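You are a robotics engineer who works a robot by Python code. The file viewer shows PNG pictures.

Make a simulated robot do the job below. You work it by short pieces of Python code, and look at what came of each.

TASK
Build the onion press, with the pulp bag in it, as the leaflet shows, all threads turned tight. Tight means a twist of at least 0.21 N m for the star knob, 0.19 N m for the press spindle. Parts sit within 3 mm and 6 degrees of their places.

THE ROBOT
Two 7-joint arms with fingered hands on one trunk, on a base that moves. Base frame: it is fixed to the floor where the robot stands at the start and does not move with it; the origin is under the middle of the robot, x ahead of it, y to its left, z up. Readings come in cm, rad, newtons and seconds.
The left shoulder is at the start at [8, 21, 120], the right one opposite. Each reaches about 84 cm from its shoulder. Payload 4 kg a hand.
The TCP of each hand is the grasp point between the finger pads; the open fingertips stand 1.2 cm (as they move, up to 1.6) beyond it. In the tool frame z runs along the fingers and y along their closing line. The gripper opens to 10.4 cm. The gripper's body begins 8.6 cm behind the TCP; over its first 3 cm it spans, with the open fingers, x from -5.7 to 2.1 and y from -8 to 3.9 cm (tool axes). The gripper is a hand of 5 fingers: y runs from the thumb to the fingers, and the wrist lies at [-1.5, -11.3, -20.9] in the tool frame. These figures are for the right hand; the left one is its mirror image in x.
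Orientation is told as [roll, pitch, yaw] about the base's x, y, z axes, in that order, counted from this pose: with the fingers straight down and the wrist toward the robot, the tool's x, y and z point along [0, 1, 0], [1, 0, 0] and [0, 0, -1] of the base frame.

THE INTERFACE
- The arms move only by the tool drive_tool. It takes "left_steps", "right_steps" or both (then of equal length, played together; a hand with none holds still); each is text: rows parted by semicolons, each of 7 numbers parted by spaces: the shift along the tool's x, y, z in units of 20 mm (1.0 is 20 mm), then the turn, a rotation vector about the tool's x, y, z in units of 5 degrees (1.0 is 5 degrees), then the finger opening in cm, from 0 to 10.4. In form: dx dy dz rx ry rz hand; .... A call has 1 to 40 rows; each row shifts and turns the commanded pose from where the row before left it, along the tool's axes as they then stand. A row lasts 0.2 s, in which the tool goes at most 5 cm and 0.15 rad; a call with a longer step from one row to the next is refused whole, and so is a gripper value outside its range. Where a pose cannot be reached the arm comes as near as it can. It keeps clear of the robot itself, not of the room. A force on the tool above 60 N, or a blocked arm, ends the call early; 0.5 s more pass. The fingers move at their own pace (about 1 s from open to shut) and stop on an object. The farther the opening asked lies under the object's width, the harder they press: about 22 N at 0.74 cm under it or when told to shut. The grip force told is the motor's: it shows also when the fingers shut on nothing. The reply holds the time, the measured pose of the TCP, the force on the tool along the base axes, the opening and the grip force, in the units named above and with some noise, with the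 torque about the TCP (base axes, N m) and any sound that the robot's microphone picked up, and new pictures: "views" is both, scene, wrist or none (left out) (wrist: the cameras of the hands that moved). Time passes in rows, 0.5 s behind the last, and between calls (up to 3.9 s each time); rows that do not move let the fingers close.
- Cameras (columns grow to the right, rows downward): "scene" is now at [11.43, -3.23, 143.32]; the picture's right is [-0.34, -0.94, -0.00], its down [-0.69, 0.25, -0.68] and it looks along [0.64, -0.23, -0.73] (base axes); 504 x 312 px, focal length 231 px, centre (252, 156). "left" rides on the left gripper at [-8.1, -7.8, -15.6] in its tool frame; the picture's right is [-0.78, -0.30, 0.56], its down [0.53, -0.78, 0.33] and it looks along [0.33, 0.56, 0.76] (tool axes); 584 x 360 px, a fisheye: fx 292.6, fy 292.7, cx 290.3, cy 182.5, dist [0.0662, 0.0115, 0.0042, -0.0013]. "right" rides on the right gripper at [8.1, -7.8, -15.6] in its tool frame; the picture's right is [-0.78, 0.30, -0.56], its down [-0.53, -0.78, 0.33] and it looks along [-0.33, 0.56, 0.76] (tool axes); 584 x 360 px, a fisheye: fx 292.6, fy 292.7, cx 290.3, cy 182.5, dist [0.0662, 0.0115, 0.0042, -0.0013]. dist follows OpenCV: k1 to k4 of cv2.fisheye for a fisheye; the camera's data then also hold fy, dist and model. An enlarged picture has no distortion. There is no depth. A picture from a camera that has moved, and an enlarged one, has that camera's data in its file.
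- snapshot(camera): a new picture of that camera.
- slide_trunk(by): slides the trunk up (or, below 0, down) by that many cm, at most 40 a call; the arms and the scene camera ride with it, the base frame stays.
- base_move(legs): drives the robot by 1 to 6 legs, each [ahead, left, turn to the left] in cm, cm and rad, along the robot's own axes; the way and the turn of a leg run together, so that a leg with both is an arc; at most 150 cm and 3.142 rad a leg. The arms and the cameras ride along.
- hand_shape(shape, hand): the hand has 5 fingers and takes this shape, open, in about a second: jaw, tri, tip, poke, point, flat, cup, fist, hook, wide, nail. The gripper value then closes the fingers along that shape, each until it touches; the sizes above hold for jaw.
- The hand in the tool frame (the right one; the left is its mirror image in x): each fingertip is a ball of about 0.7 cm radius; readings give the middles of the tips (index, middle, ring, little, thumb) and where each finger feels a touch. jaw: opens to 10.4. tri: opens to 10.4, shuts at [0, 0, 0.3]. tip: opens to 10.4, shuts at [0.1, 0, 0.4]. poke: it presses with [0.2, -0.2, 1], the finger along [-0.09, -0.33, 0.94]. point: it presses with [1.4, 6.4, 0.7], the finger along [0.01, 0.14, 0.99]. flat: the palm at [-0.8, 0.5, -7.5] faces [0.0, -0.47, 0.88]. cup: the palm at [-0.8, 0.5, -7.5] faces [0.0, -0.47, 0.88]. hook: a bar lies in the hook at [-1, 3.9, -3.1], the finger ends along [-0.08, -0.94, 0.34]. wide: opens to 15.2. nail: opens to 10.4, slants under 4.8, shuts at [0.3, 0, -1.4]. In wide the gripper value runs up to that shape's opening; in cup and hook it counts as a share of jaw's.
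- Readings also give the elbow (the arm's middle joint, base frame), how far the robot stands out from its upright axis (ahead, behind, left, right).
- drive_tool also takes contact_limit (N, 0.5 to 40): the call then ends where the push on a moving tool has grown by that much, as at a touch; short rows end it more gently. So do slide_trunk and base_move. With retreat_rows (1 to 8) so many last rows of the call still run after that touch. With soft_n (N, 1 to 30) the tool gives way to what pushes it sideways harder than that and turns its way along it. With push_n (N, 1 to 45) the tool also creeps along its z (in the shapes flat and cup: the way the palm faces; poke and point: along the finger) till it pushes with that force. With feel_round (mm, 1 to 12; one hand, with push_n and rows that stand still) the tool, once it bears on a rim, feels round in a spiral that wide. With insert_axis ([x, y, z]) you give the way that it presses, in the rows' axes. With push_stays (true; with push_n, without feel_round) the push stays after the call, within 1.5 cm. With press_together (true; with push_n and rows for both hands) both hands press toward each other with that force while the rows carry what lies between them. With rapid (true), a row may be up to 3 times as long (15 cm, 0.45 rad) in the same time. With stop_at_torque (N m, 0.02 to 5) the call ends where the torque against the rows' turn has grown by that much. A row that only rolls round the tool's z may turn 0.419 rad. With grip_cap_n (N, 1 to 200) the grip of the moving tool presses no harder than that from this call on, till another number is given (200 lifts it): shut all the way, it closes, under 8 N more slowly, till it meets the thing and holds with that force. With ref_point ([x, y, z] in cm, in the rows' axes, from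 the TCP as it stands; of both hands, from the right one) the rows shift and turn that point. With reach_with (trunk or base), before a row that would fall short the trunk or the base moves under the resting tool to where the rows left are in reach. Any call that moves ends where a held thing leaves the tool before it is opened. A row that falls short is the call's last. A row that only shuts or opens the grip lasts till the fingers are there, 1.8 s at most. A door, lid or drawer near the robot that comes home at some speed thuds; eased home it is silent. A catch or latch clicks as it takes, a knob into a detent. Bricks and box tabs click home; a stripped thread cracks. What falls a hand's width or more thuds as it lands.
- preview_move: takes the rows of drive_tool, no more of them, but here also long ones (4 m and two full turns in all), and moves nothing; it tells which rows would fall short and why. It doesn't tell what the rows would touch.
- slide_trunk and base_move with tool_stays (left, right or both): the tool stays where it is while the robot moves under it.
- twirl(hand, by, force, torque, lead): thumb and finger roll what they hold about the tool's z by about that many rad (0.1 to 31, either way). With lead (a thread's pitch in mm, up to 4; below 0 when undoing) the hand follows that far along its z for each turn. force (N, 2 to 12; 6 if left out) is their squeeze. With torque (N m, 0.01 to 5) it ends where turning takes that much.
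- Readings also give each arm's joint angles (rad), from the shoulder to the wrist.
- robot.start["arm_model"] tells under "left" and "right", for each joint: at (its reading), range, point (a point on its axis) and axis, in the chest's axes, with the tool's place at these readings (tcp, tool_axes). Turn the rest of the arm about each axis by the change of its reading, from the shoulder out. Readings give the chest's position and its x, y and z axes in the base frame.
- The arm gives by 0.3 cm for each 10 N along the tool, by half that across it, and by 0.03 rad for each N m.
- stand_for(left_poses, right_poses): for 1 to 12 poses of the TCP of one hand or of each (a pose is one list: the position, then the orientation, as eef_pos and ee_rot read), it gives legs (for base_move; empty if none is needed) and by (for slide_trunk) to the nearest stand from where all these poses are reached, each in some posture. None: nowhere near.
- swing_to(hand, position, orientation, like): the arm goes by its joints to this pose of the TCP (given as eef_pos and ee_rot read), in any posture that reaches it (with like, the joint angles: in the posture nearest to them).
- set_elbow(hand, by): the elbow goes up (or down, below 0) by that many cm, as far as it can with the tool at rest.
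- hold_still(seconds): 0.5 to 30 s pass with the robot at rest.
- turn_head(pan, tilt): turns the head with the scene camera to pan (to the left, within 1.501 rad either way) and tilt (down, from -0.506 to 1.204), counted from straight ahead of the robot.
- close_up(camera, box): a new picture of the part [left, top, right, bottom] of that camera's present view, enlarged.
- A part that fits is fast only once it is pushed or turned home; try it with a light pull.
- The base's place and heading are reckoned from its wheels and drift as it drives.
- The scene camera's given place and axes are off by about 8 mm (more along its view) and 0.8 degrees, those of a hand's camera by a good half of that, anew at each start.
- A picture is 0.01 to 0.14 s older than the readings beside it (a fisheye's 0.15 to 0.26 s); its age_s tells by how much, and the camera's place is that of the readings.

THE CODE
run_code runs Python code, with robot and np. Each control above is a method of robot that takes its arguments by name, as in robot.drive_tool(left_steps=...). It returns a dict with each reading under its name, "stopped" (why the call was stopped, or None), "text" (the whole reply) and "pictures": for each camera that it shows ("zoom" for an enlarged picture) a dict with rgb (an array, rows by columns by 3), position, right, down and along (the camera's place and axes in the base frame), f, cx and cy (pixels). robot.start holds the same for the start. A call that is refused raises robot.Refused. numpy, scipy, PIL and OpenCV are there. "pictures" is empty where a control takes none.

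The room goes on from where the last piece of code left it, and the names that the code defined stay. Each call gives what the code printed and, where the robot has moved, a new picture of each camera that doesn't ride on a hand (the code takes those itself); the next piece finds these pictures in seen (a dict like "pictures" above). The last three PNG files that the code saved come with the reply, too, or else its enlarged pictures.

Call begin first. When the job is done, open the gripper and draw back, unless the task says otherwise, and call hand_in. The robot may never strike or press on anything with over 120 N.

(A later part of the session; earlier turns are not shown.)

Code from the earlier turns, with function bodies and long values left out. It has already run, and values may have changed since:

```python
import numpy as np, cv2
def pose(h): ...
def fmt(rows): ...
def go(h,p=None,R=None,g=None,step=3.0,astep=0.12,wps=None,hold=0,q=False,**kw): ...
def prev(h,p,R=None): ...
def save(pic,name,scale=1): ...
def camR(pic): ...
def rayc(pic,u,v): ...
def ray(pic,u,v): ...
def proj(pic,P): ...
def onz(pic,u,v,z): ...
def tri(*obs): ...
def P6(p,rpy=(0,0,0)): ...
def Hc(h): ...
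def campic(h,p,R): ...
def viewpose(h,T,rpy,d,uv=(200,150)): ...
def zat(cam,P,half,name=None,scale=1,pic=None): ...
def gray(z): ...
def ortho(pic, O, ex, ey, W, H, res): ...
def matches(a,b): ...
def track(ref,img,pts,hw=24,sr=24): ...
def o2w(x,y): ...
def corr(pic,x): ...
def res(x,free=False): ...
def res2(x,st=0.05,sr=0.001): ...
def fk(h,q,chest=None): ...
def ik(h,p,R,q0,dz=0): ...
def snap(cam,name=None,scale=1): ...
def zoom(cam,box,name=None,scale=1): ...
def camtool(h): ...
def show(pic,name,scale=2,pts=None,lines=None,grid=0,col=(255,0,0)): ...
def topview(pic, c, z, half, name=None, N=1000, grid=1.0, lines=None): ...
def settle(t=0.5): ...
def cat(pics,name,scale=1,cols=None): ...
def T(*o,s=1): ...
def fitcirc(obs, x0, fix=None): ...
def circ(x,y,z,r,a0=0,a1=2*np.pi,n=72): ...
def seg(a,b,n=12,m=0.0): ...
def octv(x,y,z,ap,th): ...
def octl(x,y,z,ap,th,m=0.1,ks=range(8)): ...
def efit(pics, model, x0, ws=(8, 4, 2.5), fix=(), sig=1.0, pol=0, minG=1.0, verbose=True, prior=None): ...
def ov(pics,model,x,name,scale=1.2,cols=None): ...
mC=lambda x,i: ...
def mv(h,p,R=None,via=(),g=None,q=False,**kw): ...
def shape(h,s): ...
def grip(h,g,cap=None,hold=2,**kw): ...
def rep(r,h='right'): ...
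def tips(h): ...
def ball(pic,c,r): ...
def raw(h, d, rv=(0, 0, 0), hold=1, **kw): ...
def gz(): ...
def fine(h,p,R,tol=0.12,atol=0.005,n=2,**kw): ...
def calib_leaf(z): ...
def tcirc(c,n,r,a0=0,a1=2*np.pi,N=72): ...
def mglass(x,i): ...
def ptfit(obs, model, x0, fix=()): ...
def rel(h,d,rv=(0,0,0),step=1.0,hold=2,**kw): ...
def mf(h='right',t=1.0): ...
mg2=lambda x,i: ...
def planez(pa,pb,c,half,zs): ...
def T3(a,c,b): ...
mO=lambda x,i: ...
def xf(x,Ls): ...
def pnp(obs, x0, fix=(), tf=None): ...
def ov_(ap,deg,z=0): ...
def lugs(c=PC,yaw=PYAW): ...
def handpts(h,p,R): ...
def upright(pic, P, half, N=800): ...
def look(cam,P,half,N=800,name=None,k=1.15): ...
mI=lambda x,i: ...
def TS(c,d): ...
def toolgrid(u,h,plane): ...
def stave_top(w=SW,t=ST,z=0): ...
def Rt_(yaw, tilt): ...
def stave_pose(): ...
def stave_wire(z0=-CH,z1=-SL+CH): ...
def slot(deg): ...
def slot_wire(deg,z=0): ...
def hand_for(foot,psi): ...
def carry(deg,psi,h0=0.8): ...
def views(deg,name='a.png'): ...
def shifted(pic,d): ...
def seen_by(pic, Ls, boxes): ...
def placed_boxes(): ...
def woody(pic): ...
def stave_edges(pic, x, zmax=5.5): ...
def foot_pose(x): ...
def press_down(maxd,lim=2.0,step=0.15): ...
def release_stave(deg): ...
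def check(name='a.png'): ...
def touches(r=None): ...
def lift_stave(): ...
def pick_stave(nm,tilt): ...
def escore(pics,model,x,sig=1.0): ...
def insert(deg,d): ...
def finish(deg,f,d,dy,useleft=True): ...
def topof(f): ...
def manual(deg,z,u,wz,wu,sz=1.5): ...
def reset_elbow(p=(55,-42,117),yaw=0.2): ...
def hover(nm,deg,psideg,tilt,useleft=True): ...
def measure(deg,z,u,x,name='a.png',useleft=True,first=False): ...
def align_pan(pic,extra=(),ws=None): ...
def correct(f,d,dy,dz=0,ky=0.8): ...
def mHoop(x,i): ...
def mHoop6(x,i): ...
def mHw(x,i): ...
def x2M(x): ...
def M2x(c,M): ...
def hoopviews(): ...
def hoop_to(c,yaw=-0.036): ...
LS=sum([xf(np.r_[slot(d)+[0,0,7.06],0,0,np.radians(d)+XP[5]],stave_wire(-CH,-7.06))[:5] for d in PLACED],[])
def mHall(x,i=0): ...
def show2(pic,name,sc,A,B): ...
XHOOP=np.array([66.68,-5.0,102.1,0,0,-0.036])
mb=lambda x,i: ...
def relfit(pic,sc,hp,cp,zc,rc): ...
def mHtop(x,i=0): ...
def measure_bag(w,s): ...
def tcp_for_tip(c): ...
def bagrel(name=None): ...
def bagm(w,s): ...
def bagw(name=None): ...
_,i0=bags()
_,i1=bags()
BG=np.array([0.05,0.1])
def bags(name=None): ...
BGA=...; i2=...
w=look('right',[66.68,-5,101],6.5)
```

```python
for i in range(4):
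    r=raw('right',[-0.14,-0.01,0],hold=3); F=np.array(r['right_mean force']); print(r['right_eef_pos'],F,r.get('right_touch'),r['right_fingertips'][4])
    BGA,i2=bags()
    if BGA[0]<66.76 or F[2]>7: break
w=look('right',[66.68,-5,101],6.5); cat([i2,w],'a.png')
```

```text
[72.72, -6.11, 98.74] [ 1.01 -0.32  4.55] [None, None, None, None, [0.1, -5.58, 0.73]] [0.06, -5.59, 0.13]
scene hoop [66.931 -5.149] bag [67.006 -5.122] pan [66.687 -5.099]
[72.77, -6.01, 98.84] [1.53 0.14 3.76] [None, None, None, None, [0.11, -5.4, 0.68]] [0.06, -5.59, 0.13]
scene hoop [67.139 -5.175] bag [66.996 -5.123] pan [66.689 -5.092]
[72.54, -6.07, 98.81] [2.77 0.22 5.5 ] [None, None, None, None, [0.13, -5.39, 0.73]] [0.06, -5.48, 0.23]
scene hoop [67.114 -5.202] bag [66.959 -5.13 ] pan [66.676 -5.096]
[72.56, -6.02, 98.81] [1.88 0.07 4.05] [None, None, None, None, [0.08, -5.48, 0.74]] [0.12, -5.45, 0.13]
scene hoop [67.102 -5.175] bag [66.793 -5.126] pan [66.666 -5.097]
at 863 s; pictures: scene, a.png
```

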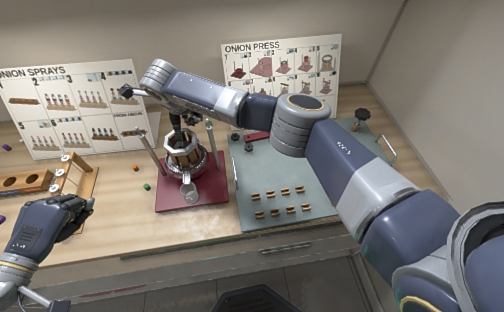

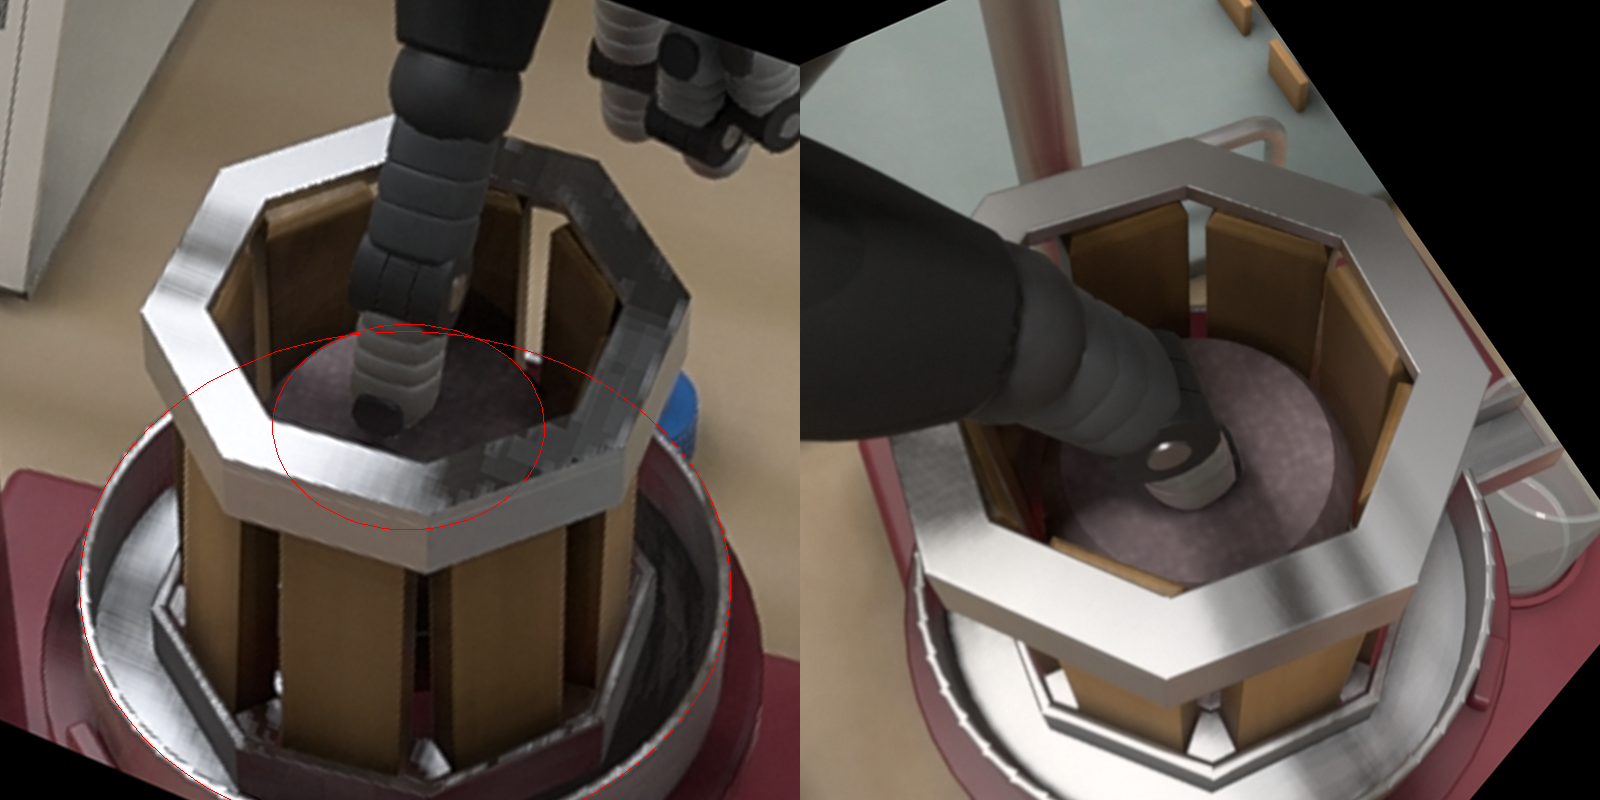

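```python
r=raw('right',[-0.07,0,0],hold=3); print(r['right_eef_pos'],r['right_mean force']); BGA,i2=bags()
r=raw('right',[0.1,0,0.25],hold=2); r=raw('right',[0,0,0.3],hold=2); print(r['right_eef_pos'],r['right_mean force'],tips('right')[4])
r=rel('right',[0,0,3.5],step=0.6,contact_limit=3); print(r['stopped']); settle()
BGA,i2=bags()
s=look('scene',[66.68,-5,100],7); l=look('left',[66.68,-5,99],7.5); w=look('right',[66.68,-5,101],6.5)
show(s,'a.png',1.2,lines=mHall(XHOOP)); show(l,'b.png',1.2,lines=mHall(XHOOP)); show(w,'c.png',1.2)
```

```text
[72.31, -6.1, 98.83] [1.66, 0.42, 4.21]
scene hoop [67.102 -5.167] bag [66.79  -5.122] pan [66.663 -5.089]
[72.31, -5.89, 99.09] [-0.07, -0.22, -0.09] [ 66.753  -4.476 100.362]
None
scene hoop [67.1   -5.208] bag [66.806 -5.122] pan [66.678 -5.096]
at 873 s; pictures: scene, a.png, b.png, c.png
```

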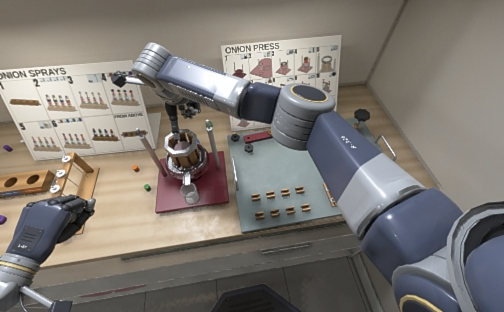

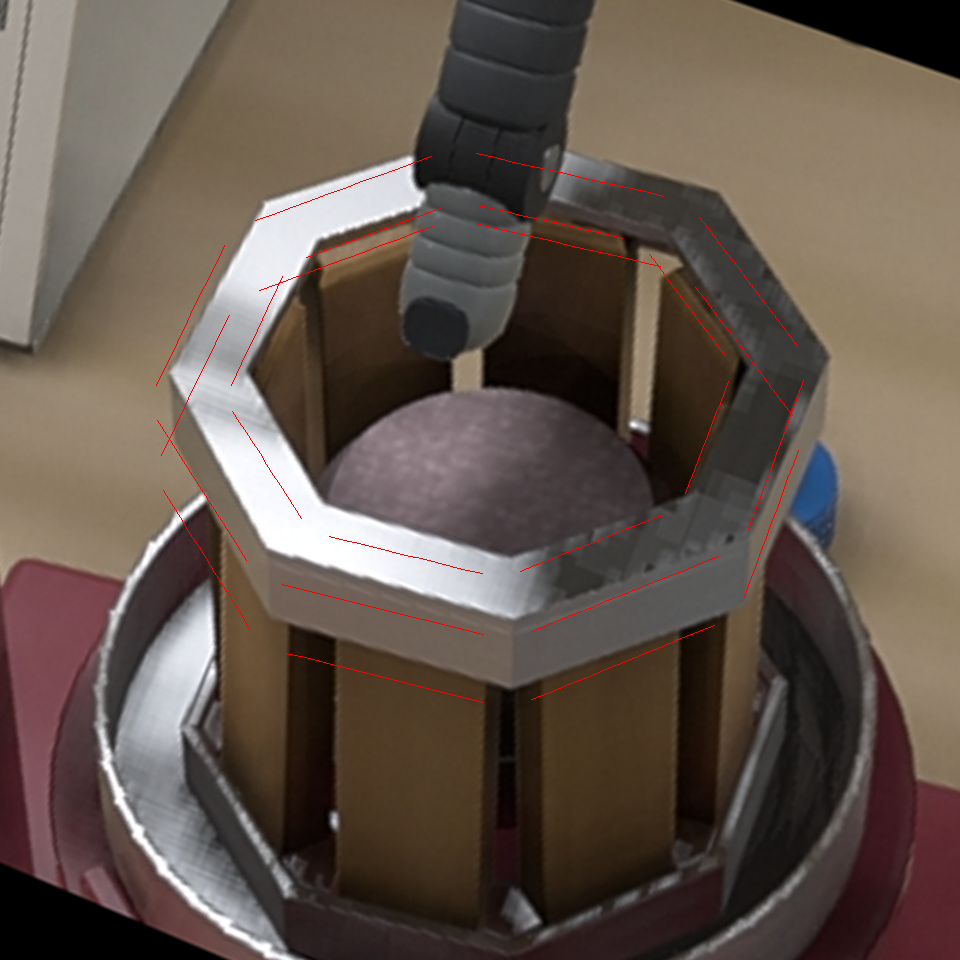

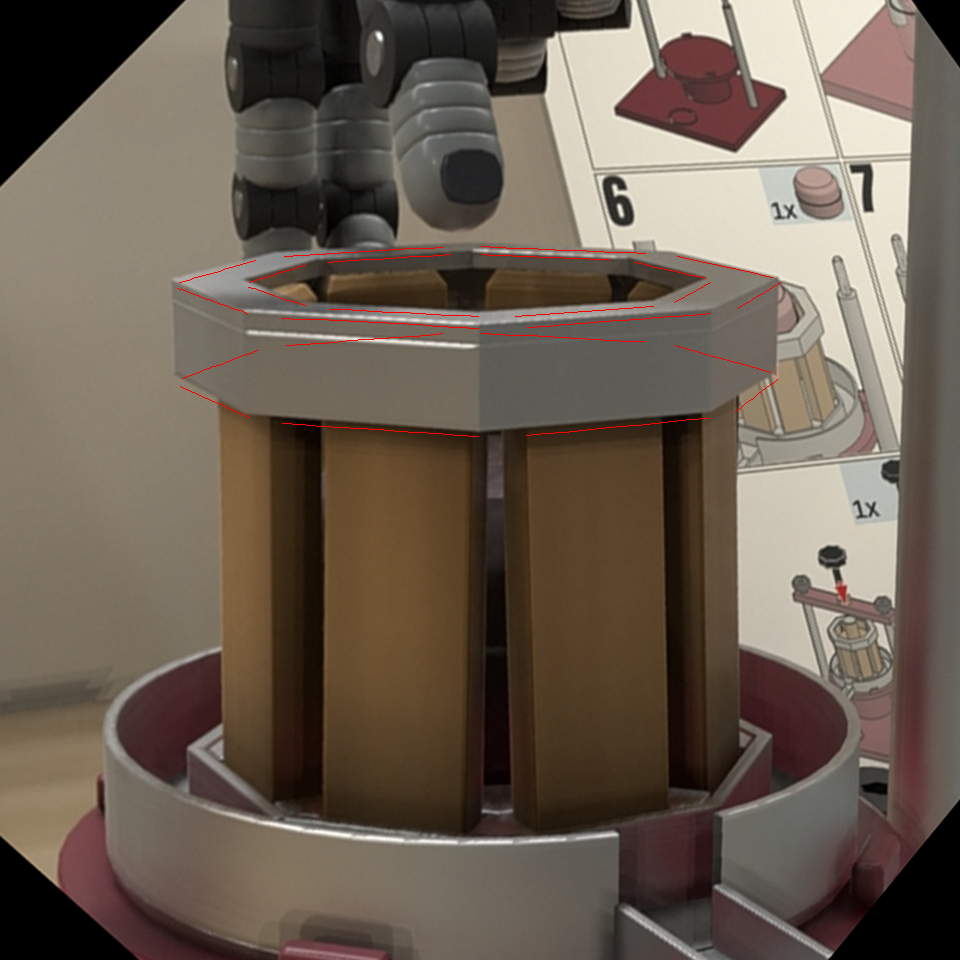

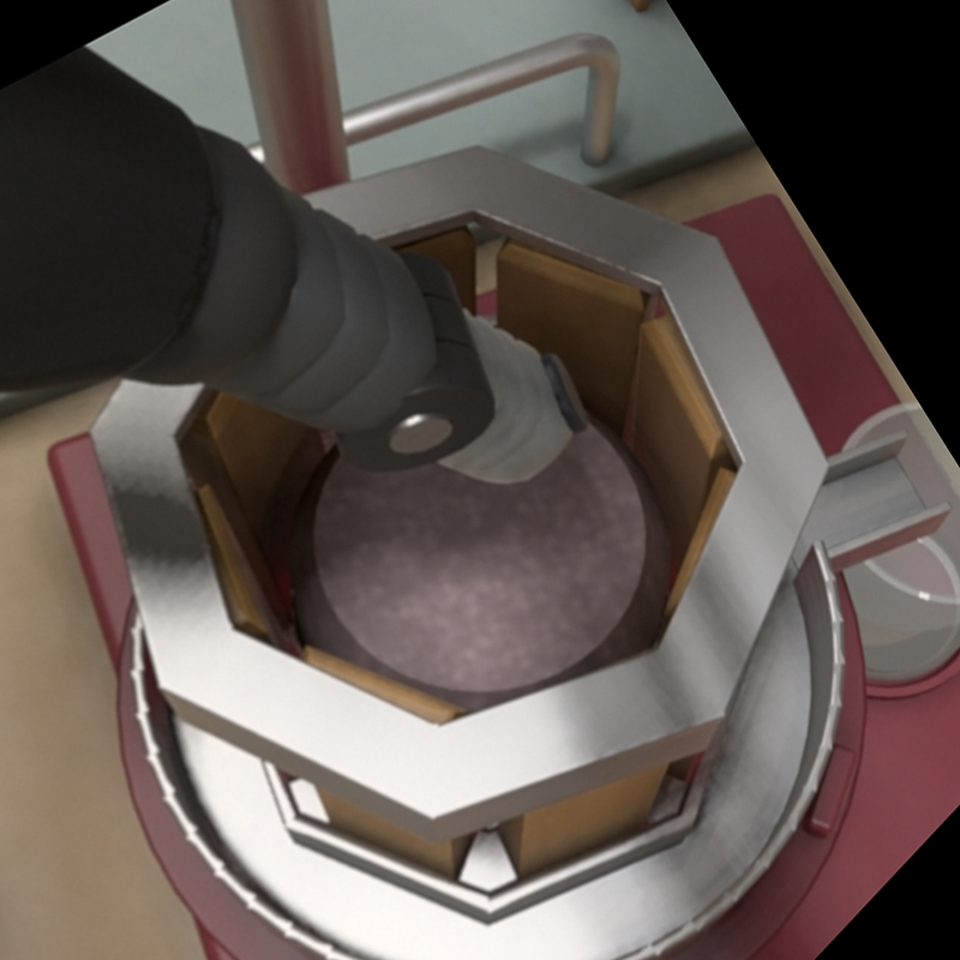

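```python
r=rel('right',[0,0,9],step=1.5,contact_limit=4); print(r['stopped'])
mv('right',[68.5,-8.5,113.5],0.0,step=1.5,astep=0.08); settle()
def hoopfit(w,x0):
    xh=efit([w],lambda x,i:octl(x[0],x[1],102.1,4.38,x[2])+octl(x[0],x[1],102.1,3.365,x[2],ks=[2,3,4,5]),x0,ws=(14,8,4,2),verbose=False)
    xp=efit([w],lambda x,i:[circ(x[0],x[1],95.25,5.98,1.2,2.9),circ(x[0],x[1],95.25,5.98,-2.9,-1.9)],[66.68,-5],ws=(10,6,3,2),verbose=False)
    xb=efit([w],lambda x,i:[circ(x[0],x[1],99.25,2.4)],[66.8,-5],ws=(14,8,4,2),verbose=False)
    print('hoop-pan',xh[:2]-xp,'yaw',xh[2],'bag-pan',xb-xp,'pan',xp); return xh,xp,xb
w=look('right',[66.68,-5,100],6.5,N=1000)
xh,xp,xb=hoopfit(w,[67.1,-5.1,-0.09])
show(w,'a.png',1,lines=octl(xh[0],xh[1],102.1,4.38,xh[2])+[circ(xp[0],xp[1],95.25,5.98),circ(xb[0],xb[1],99.25,2.4)])
l=look('left',[66.68,-5,99],7.5); show(l,'b.png',1.2,lines=LS,col=(0,255,0))
s=look('scene',[66.68,-5,100],7); show(s,'c.png',1.2,lines=LS,col=(0,255,0))
```

```text
None
right at [68.63, -8.65, 113.51] [0.002, -0.004, 0.001] err [ 0.13 -0.15  0.01] elbow [49.5, -38.71, 127.33] q [0.024, 1.515, -1.319, 1.297, 0.833, -1.56, 1.182] w 10.39 gf 0.1
hoop-pan [ 0.395 -0.079] yaw -0.09321774762219713 bag-pan [ 0.099 -0.013] pan [66.737 -4.975]
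at 880 s; pictures: scene, a.png, b.png, c.png
```

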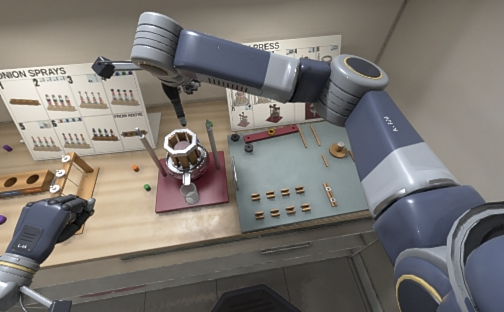

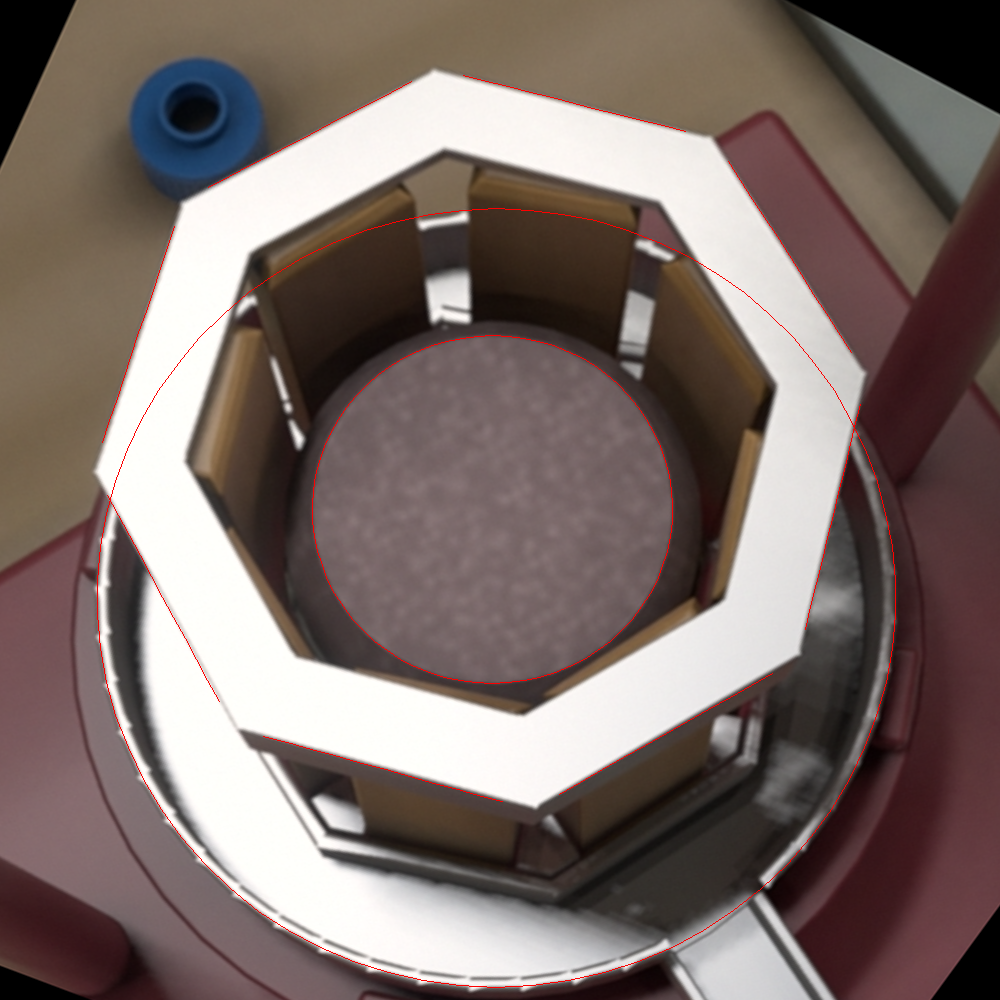

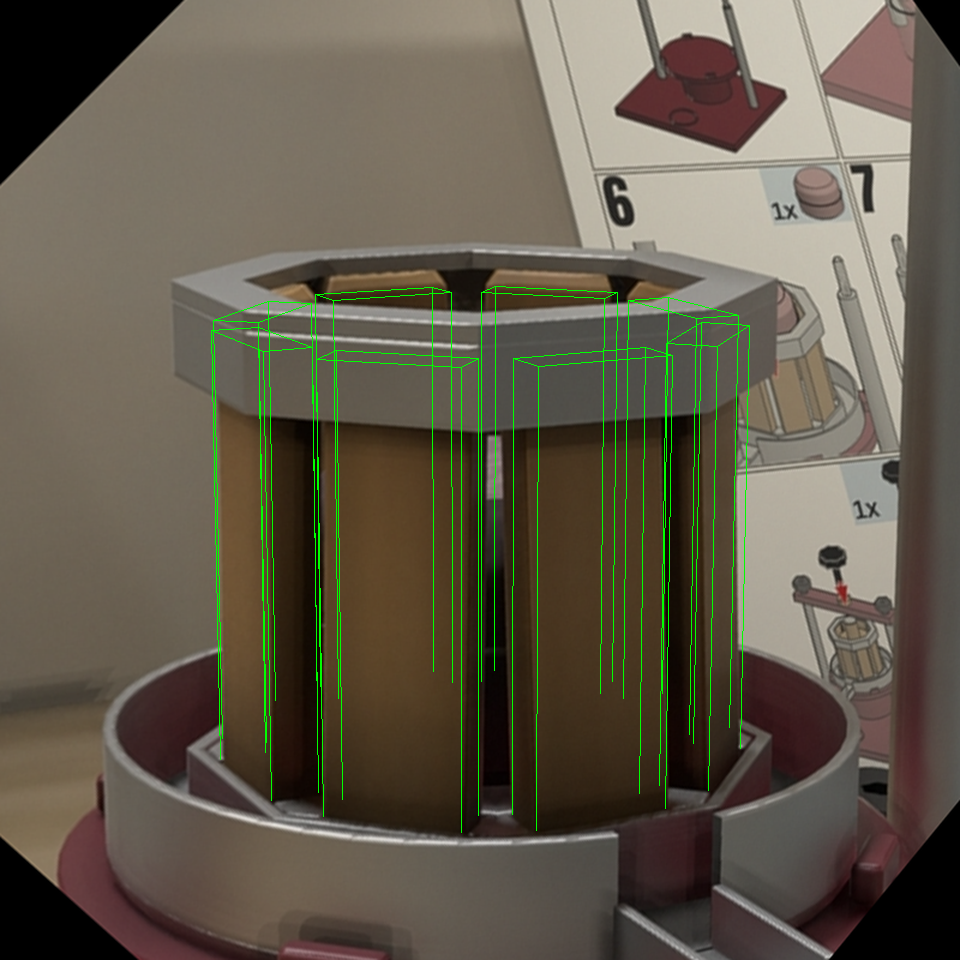

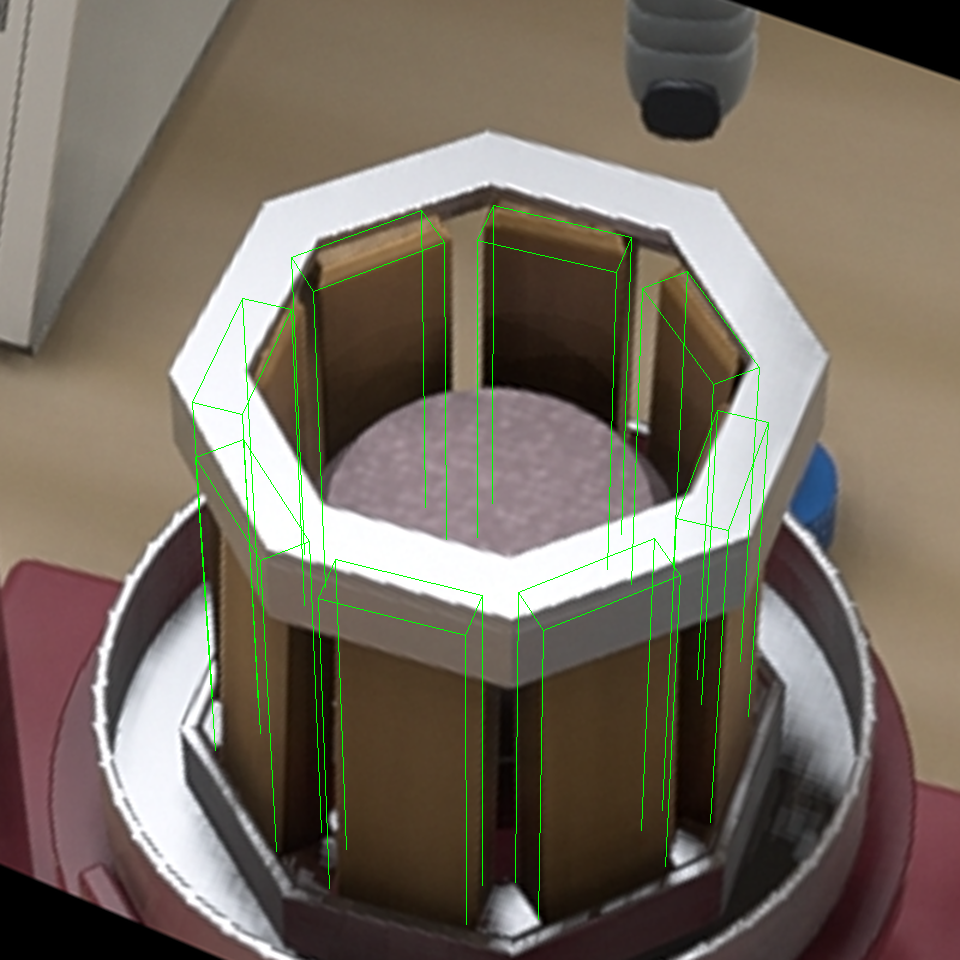

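```python
mv('right',[66.75,-5.1,105],-0.09,via=[([66.8,-5.1,112],-0.09)],step=1.2,contact_limit=4)
mv('right',[66.75,-5.1,101.85],-0.09,step=0.6,contact_limit=3)
grip('right',9.3,cap=3,hold=3)
grip('right',8.5,cap=4,hold=4)
grip('right',7.8,cap=8,hold=4)
l=look('left',[66.68,-5,100],7.5); show(l,'b.png',1.2,lines=mHall(XHOOP))
w=zat('right',[66.68,-5,101],125); show(w,'a.png',1.6,lines=mHall(XHOOP))
```

```text
right at [66.81, -4.99, 105.11] [-0.001, 0.001, -0.094] err [0.06 0.11 0.11] elbow [49.27, -34.92, 123.84] q [-0.099, 1.384, -1.443, 1.227, 0.714, -1.515, 1.401] w 10.39 gf 0.0
right at [66.74, -5.19, 101.91] [0.003, -0.002, -0.086] err [-0.01 -0.09  0.06] elbow [49.08, -35.2, 122.28] q [-0.093, 1.318, -1.471, 1.22, 0.656, -1.459, 1.424] w 10.39 gf 0.0
right_eef_pos: [66.74, -5.17, 101.93] | right_ee_rot: [0.003, -0.001, -0.086] | right_contact_force: [0.6, -0.5, -0.8] | right_mean force: [0.12, 0.19, 0.09] | right_torque: [0.03, -0.01, 0.0] | right_width: 9.16 | right_grip_force: 0.1 | right_fingertips: [[0.96, 5.36, 0.34], [-0.92, 5.41, 0.4], [-2.5, -0.7, -5.6], [-3.61, -0.83, -6.19], [0.03, -5.34, 0.29]]
right_eef_pos: [66.74, -5.17, 101.91] | right_ee_rot: [0.003, -0.001, -0.086] | right_contact_force: [-0.2, 0.2, 0.4] | right_mean force: [-0.04, 0.17, -0.06] | right_torque: [0.01, 0.0, 0.0] | right_width: 8.43 | right_grip_force: 0.6 | right_fingertips: [[0.92, 5.08, 0.35], [-0.9, 5.1, 0.42], [-2.56, -0.56, -5.96], [-3.6, -0.73, -6.61], [0.03, -4.99, 0.27]] | right_touch: [[0.94, 4.46, -0.03], [-0.93, 4.43, 0.43], -, -, [0.05, -4.36, -0.06]]
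right_eef_pos: [66.74, -5.17, 101.91] | right_ee_rot: [0.003, -0.001, -0.086] | right_contact_force: [0.5, -0.5, 0.3] | right_mean force: [-0.07, 0.48, -0.01] | right_torque: [-0.02, -0.01, 0.02] | right_width: 8.57 | right_grip_force: 8.0 | right_fingertips: [[0.81, 4.97, 0.31], [-0.87, 5.09, 0.39], [-2.48, -0.56, -6.58], [-3.74, -0.63, -7.04], [-0.01, -4.78, 0.32]] | right_touch: [[0.93, 4.52, -0.04], [-0.94, 4.53, 0.37], -, -, [0.01, -4.35, 0.0]]
at 894 s; pictures: scene, b.png, a.png
```

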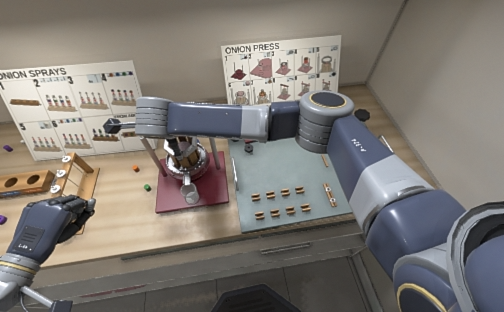

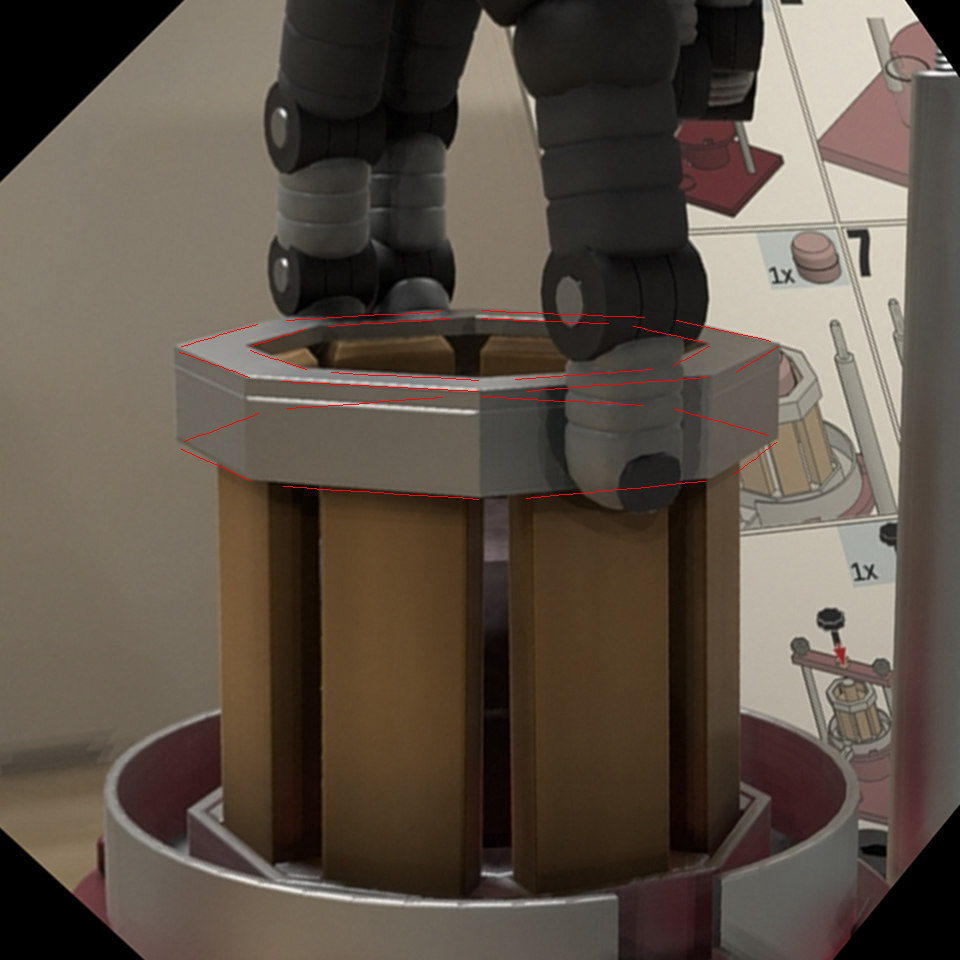

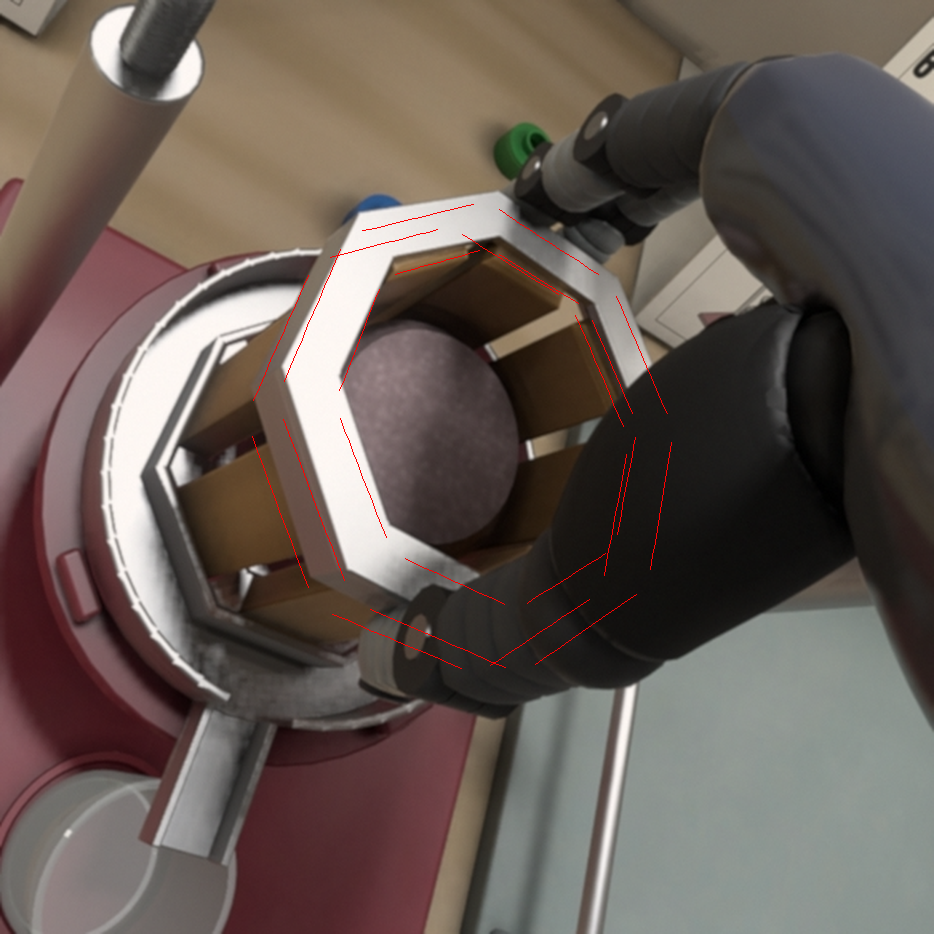

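```python
raw('right',[0,0,0.25],hold=1)
raw('right',[-0.15,0.02,0],rv=[0,0,0.028],hold=0); raw('right',[0,0,0],rv=[0,0,0.027],hold=3)
def heldhoop(x0):
    w=zat('right',[66.68,-5,100],125); s=look('scene',[66.68,-5,100],7); l=look('left',[66.68,-5,100],7.5)
    mw=lambda x,i:octl(x[0],x[1],x[3],4.38,x[2],ks=[1,2,3])+octl(x[0],x[1],x[3],3.365,x[2],ks=[0,1,2,3])
    xh=efit([w],mw,x0,ws=(10,6,3,2),fix=(3,),verbose=False)
    xp=efit([w],lambda x,i:[circ(x[0],x[1],95.25,5.98,1.1,2.8)],[66.7,-5],ws=(8,5,3,2),verbose=False)
    print('wrist hoop-pan',xh[:2]-xp,'yaw',xh[2],'pan',xp)
    xs=efit([s],lambda x,i:octl(x[0],x[1],x[3],4.38,x[2],ks=[2,3,5,6,7]),np.array(x0)+[0,-0.1,0,0],ws=(12,6,3,2),fix=(3,),verbose=False)
    xq=efit([s],lambda x,i:[circ(x[0],x[1],95.25,5.98,1.2,2.9),circ(x[0],x[1],95.25,5.98,-2.8,-0.9)],[66.67,-5.1],ws=(8,4,2),verbose=False)
    print('scene hoop-pan',xs[:2]-xq,'yaw',xs[2],'pan',xq)
    show(w,'a.png',1.6,lines=mw(xh,0)+[circ(xp[0],xp[1],95.25,5.98,1.1,2.8)]); show(l,'b.png',1.2,lines=LS,col=(0,255,0)); show(s,'c.png',1.2,lines=octl(xs[0],xs[1],xs[3],4.38,xs[2]))
print(pose('right')[0]); heldhoop([66.72,-5.02,-0.04,102.35])
```

```text
[ 66.56  -5.07 102.02]
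wrist hoop-pan [-0.048 -0.029] yaw -0.03915773460808643 pan [66.721 -4.913]
scene hoop-pan [-0.038 -0.02 ] yaw -0.04323019261028373 pan [66.669 -5.074]
at 896 s; pictures: scene, a.png, b.png, c.png
```

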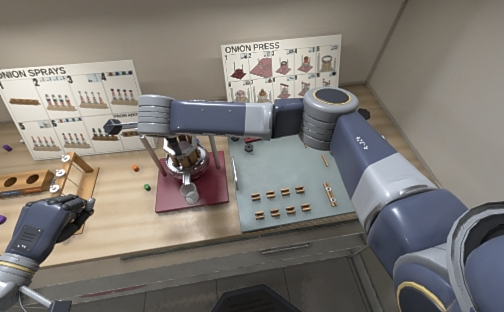

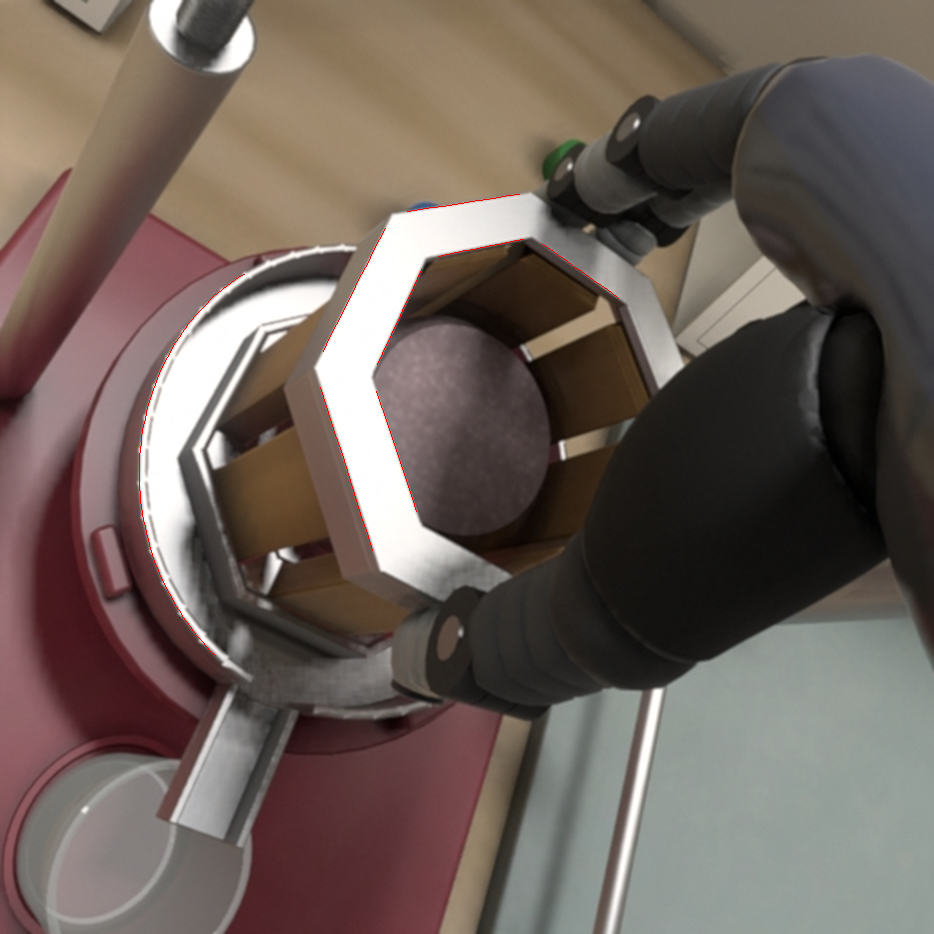

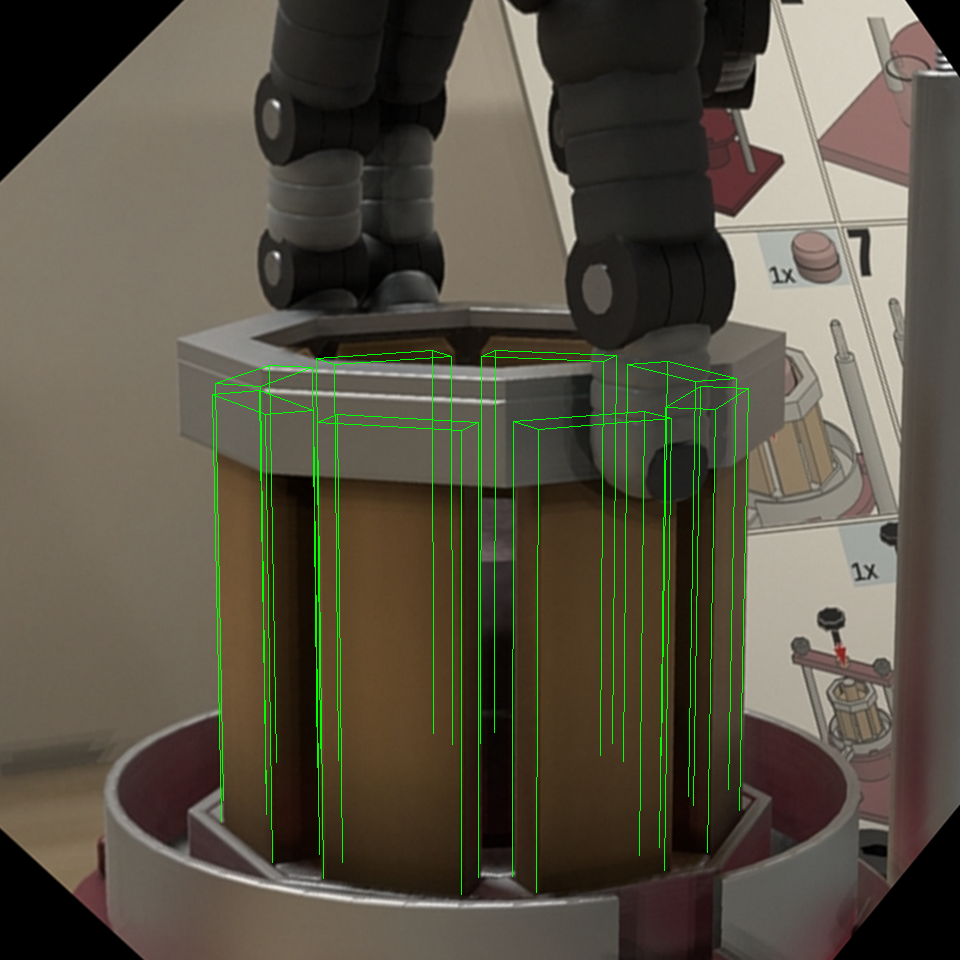

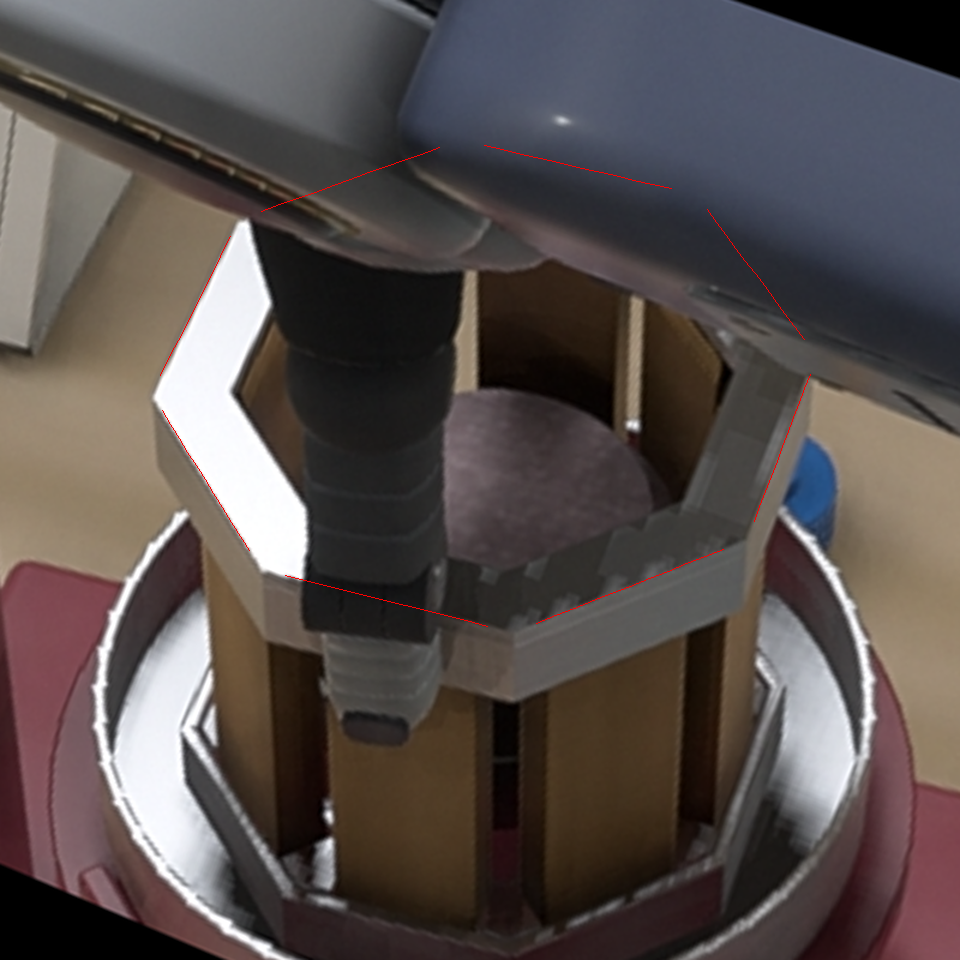

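```python
r,d,fm=press_down(0.45,lim=2.5,step=0.08)
grip('right',8.3,cap=3,hold=3); grip('right',9.3,hold=3); grip('right',10.4,hold=3)
r=rel('right',[0,0,4],step=0.8,contact_limit=3); print(r['stopped'])
mv('right',[68.5,-8.5,113.5],0.0,via=[([66.6,-5.1,112],0.0)],step=1.5); settle()
w=look('right',[66.68,-5,100],6.5,N=1000)
xh,xp,xb=hoopfit(w,[66.7,-5.0,-0.04])
show(w,'a.png',1,lines=octl(xh[0],xh[1],102.1,4.38,xh[2])+[circ(xp[0],xp[1],95.25,5.98),circ(xb[0],xb[1],99.25,2.4)])
l=look('left',[66.68,-5,99],7.5); show2(l,'b.png',1.2,mHall(XHOOP),LS)
```

```text
went 0.21 stopped F [-0.45  0.21  0.15]
right_eef_pos: [66.54, -5.19, 101.77] | right_ee_rot: [0.002, -0.001, -0.036] | right_contact_force: [1.3, 0.0, 1.6] | right_mean force: [0.05, 0.11, 0.61] | right_torque: [0.02, -0.01, 0.01] | right_width: 8.61 | right_grip_force: 3.1 | right_fingertips: [[0.81, 4.97, 0.31], [-0.87, 5.09, 0.39], [-2.49, -0.62, -6.23], [-3.65, -0.58, -6.76], [0.02, -4.99, 0.3]] | right_touch: [[0.86, 4.33, -0.03], [-0.89, 4.4, 0.38], -, -, [0.03, -4.3, -0.18]]
right_eef_pos: [66.56, -5.23, 101.82] | right_ee_rot: [0.002, 0.0, -0.036] | right_contact_force: [-0.7, 0.9, -0.2] | right_mean force: [0.05, 0.28, -0.01] | right_torque: [-0.01, -0.01, 0.01] | right_width: 9.28 | right_grip_force: 0.1 | right_fingertips: [[0.9, 5.38, 0.33], [-0.94, 5.33, 0.37], [-2.48, -0.75, -5.56], [-3.6, -0.73, -6.25], [0.01, -5.48, 0.3]]
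right_eef_pos: [66.56, -5.23, 101.82] | right_ee_rot: [0.002, 0.0, -0.036] | right_contact_force: [-0.1, -0.3, -0.8] | right_mean force: [-0.1, -0.09, 0.2] | right_torque: [0.0, 0.01, 0.01] | right_width: 10.05 | right_grip_force: 0.0 | right_fingertips: [[0.89, 5.97, 0.22], [-0.87, 5.87, 0.44], [-2.49, -0.73, -5.51], [-3.6, -0.73, -6.25], [0.04, -5.96, 0.22]]
None
right at [68.43, -8.51, 113.48] [-0.002, -0.006, -0.002] err [-0.07 -0.01 -0.02] elbow [49.02, -38.39, 127.63] q [0.023, 1.517, -1.326, 1.302, 0.834, -1.566, 1.194] w 10.05 gf 0.1
hoop-pan [-0.001 -0.115] yaw -0.03563429347717603 bag-pan [ 0.164 -0.026] pan [66.645 -4.971]
at 909 s; pictures: scene, a.png, b.png
```

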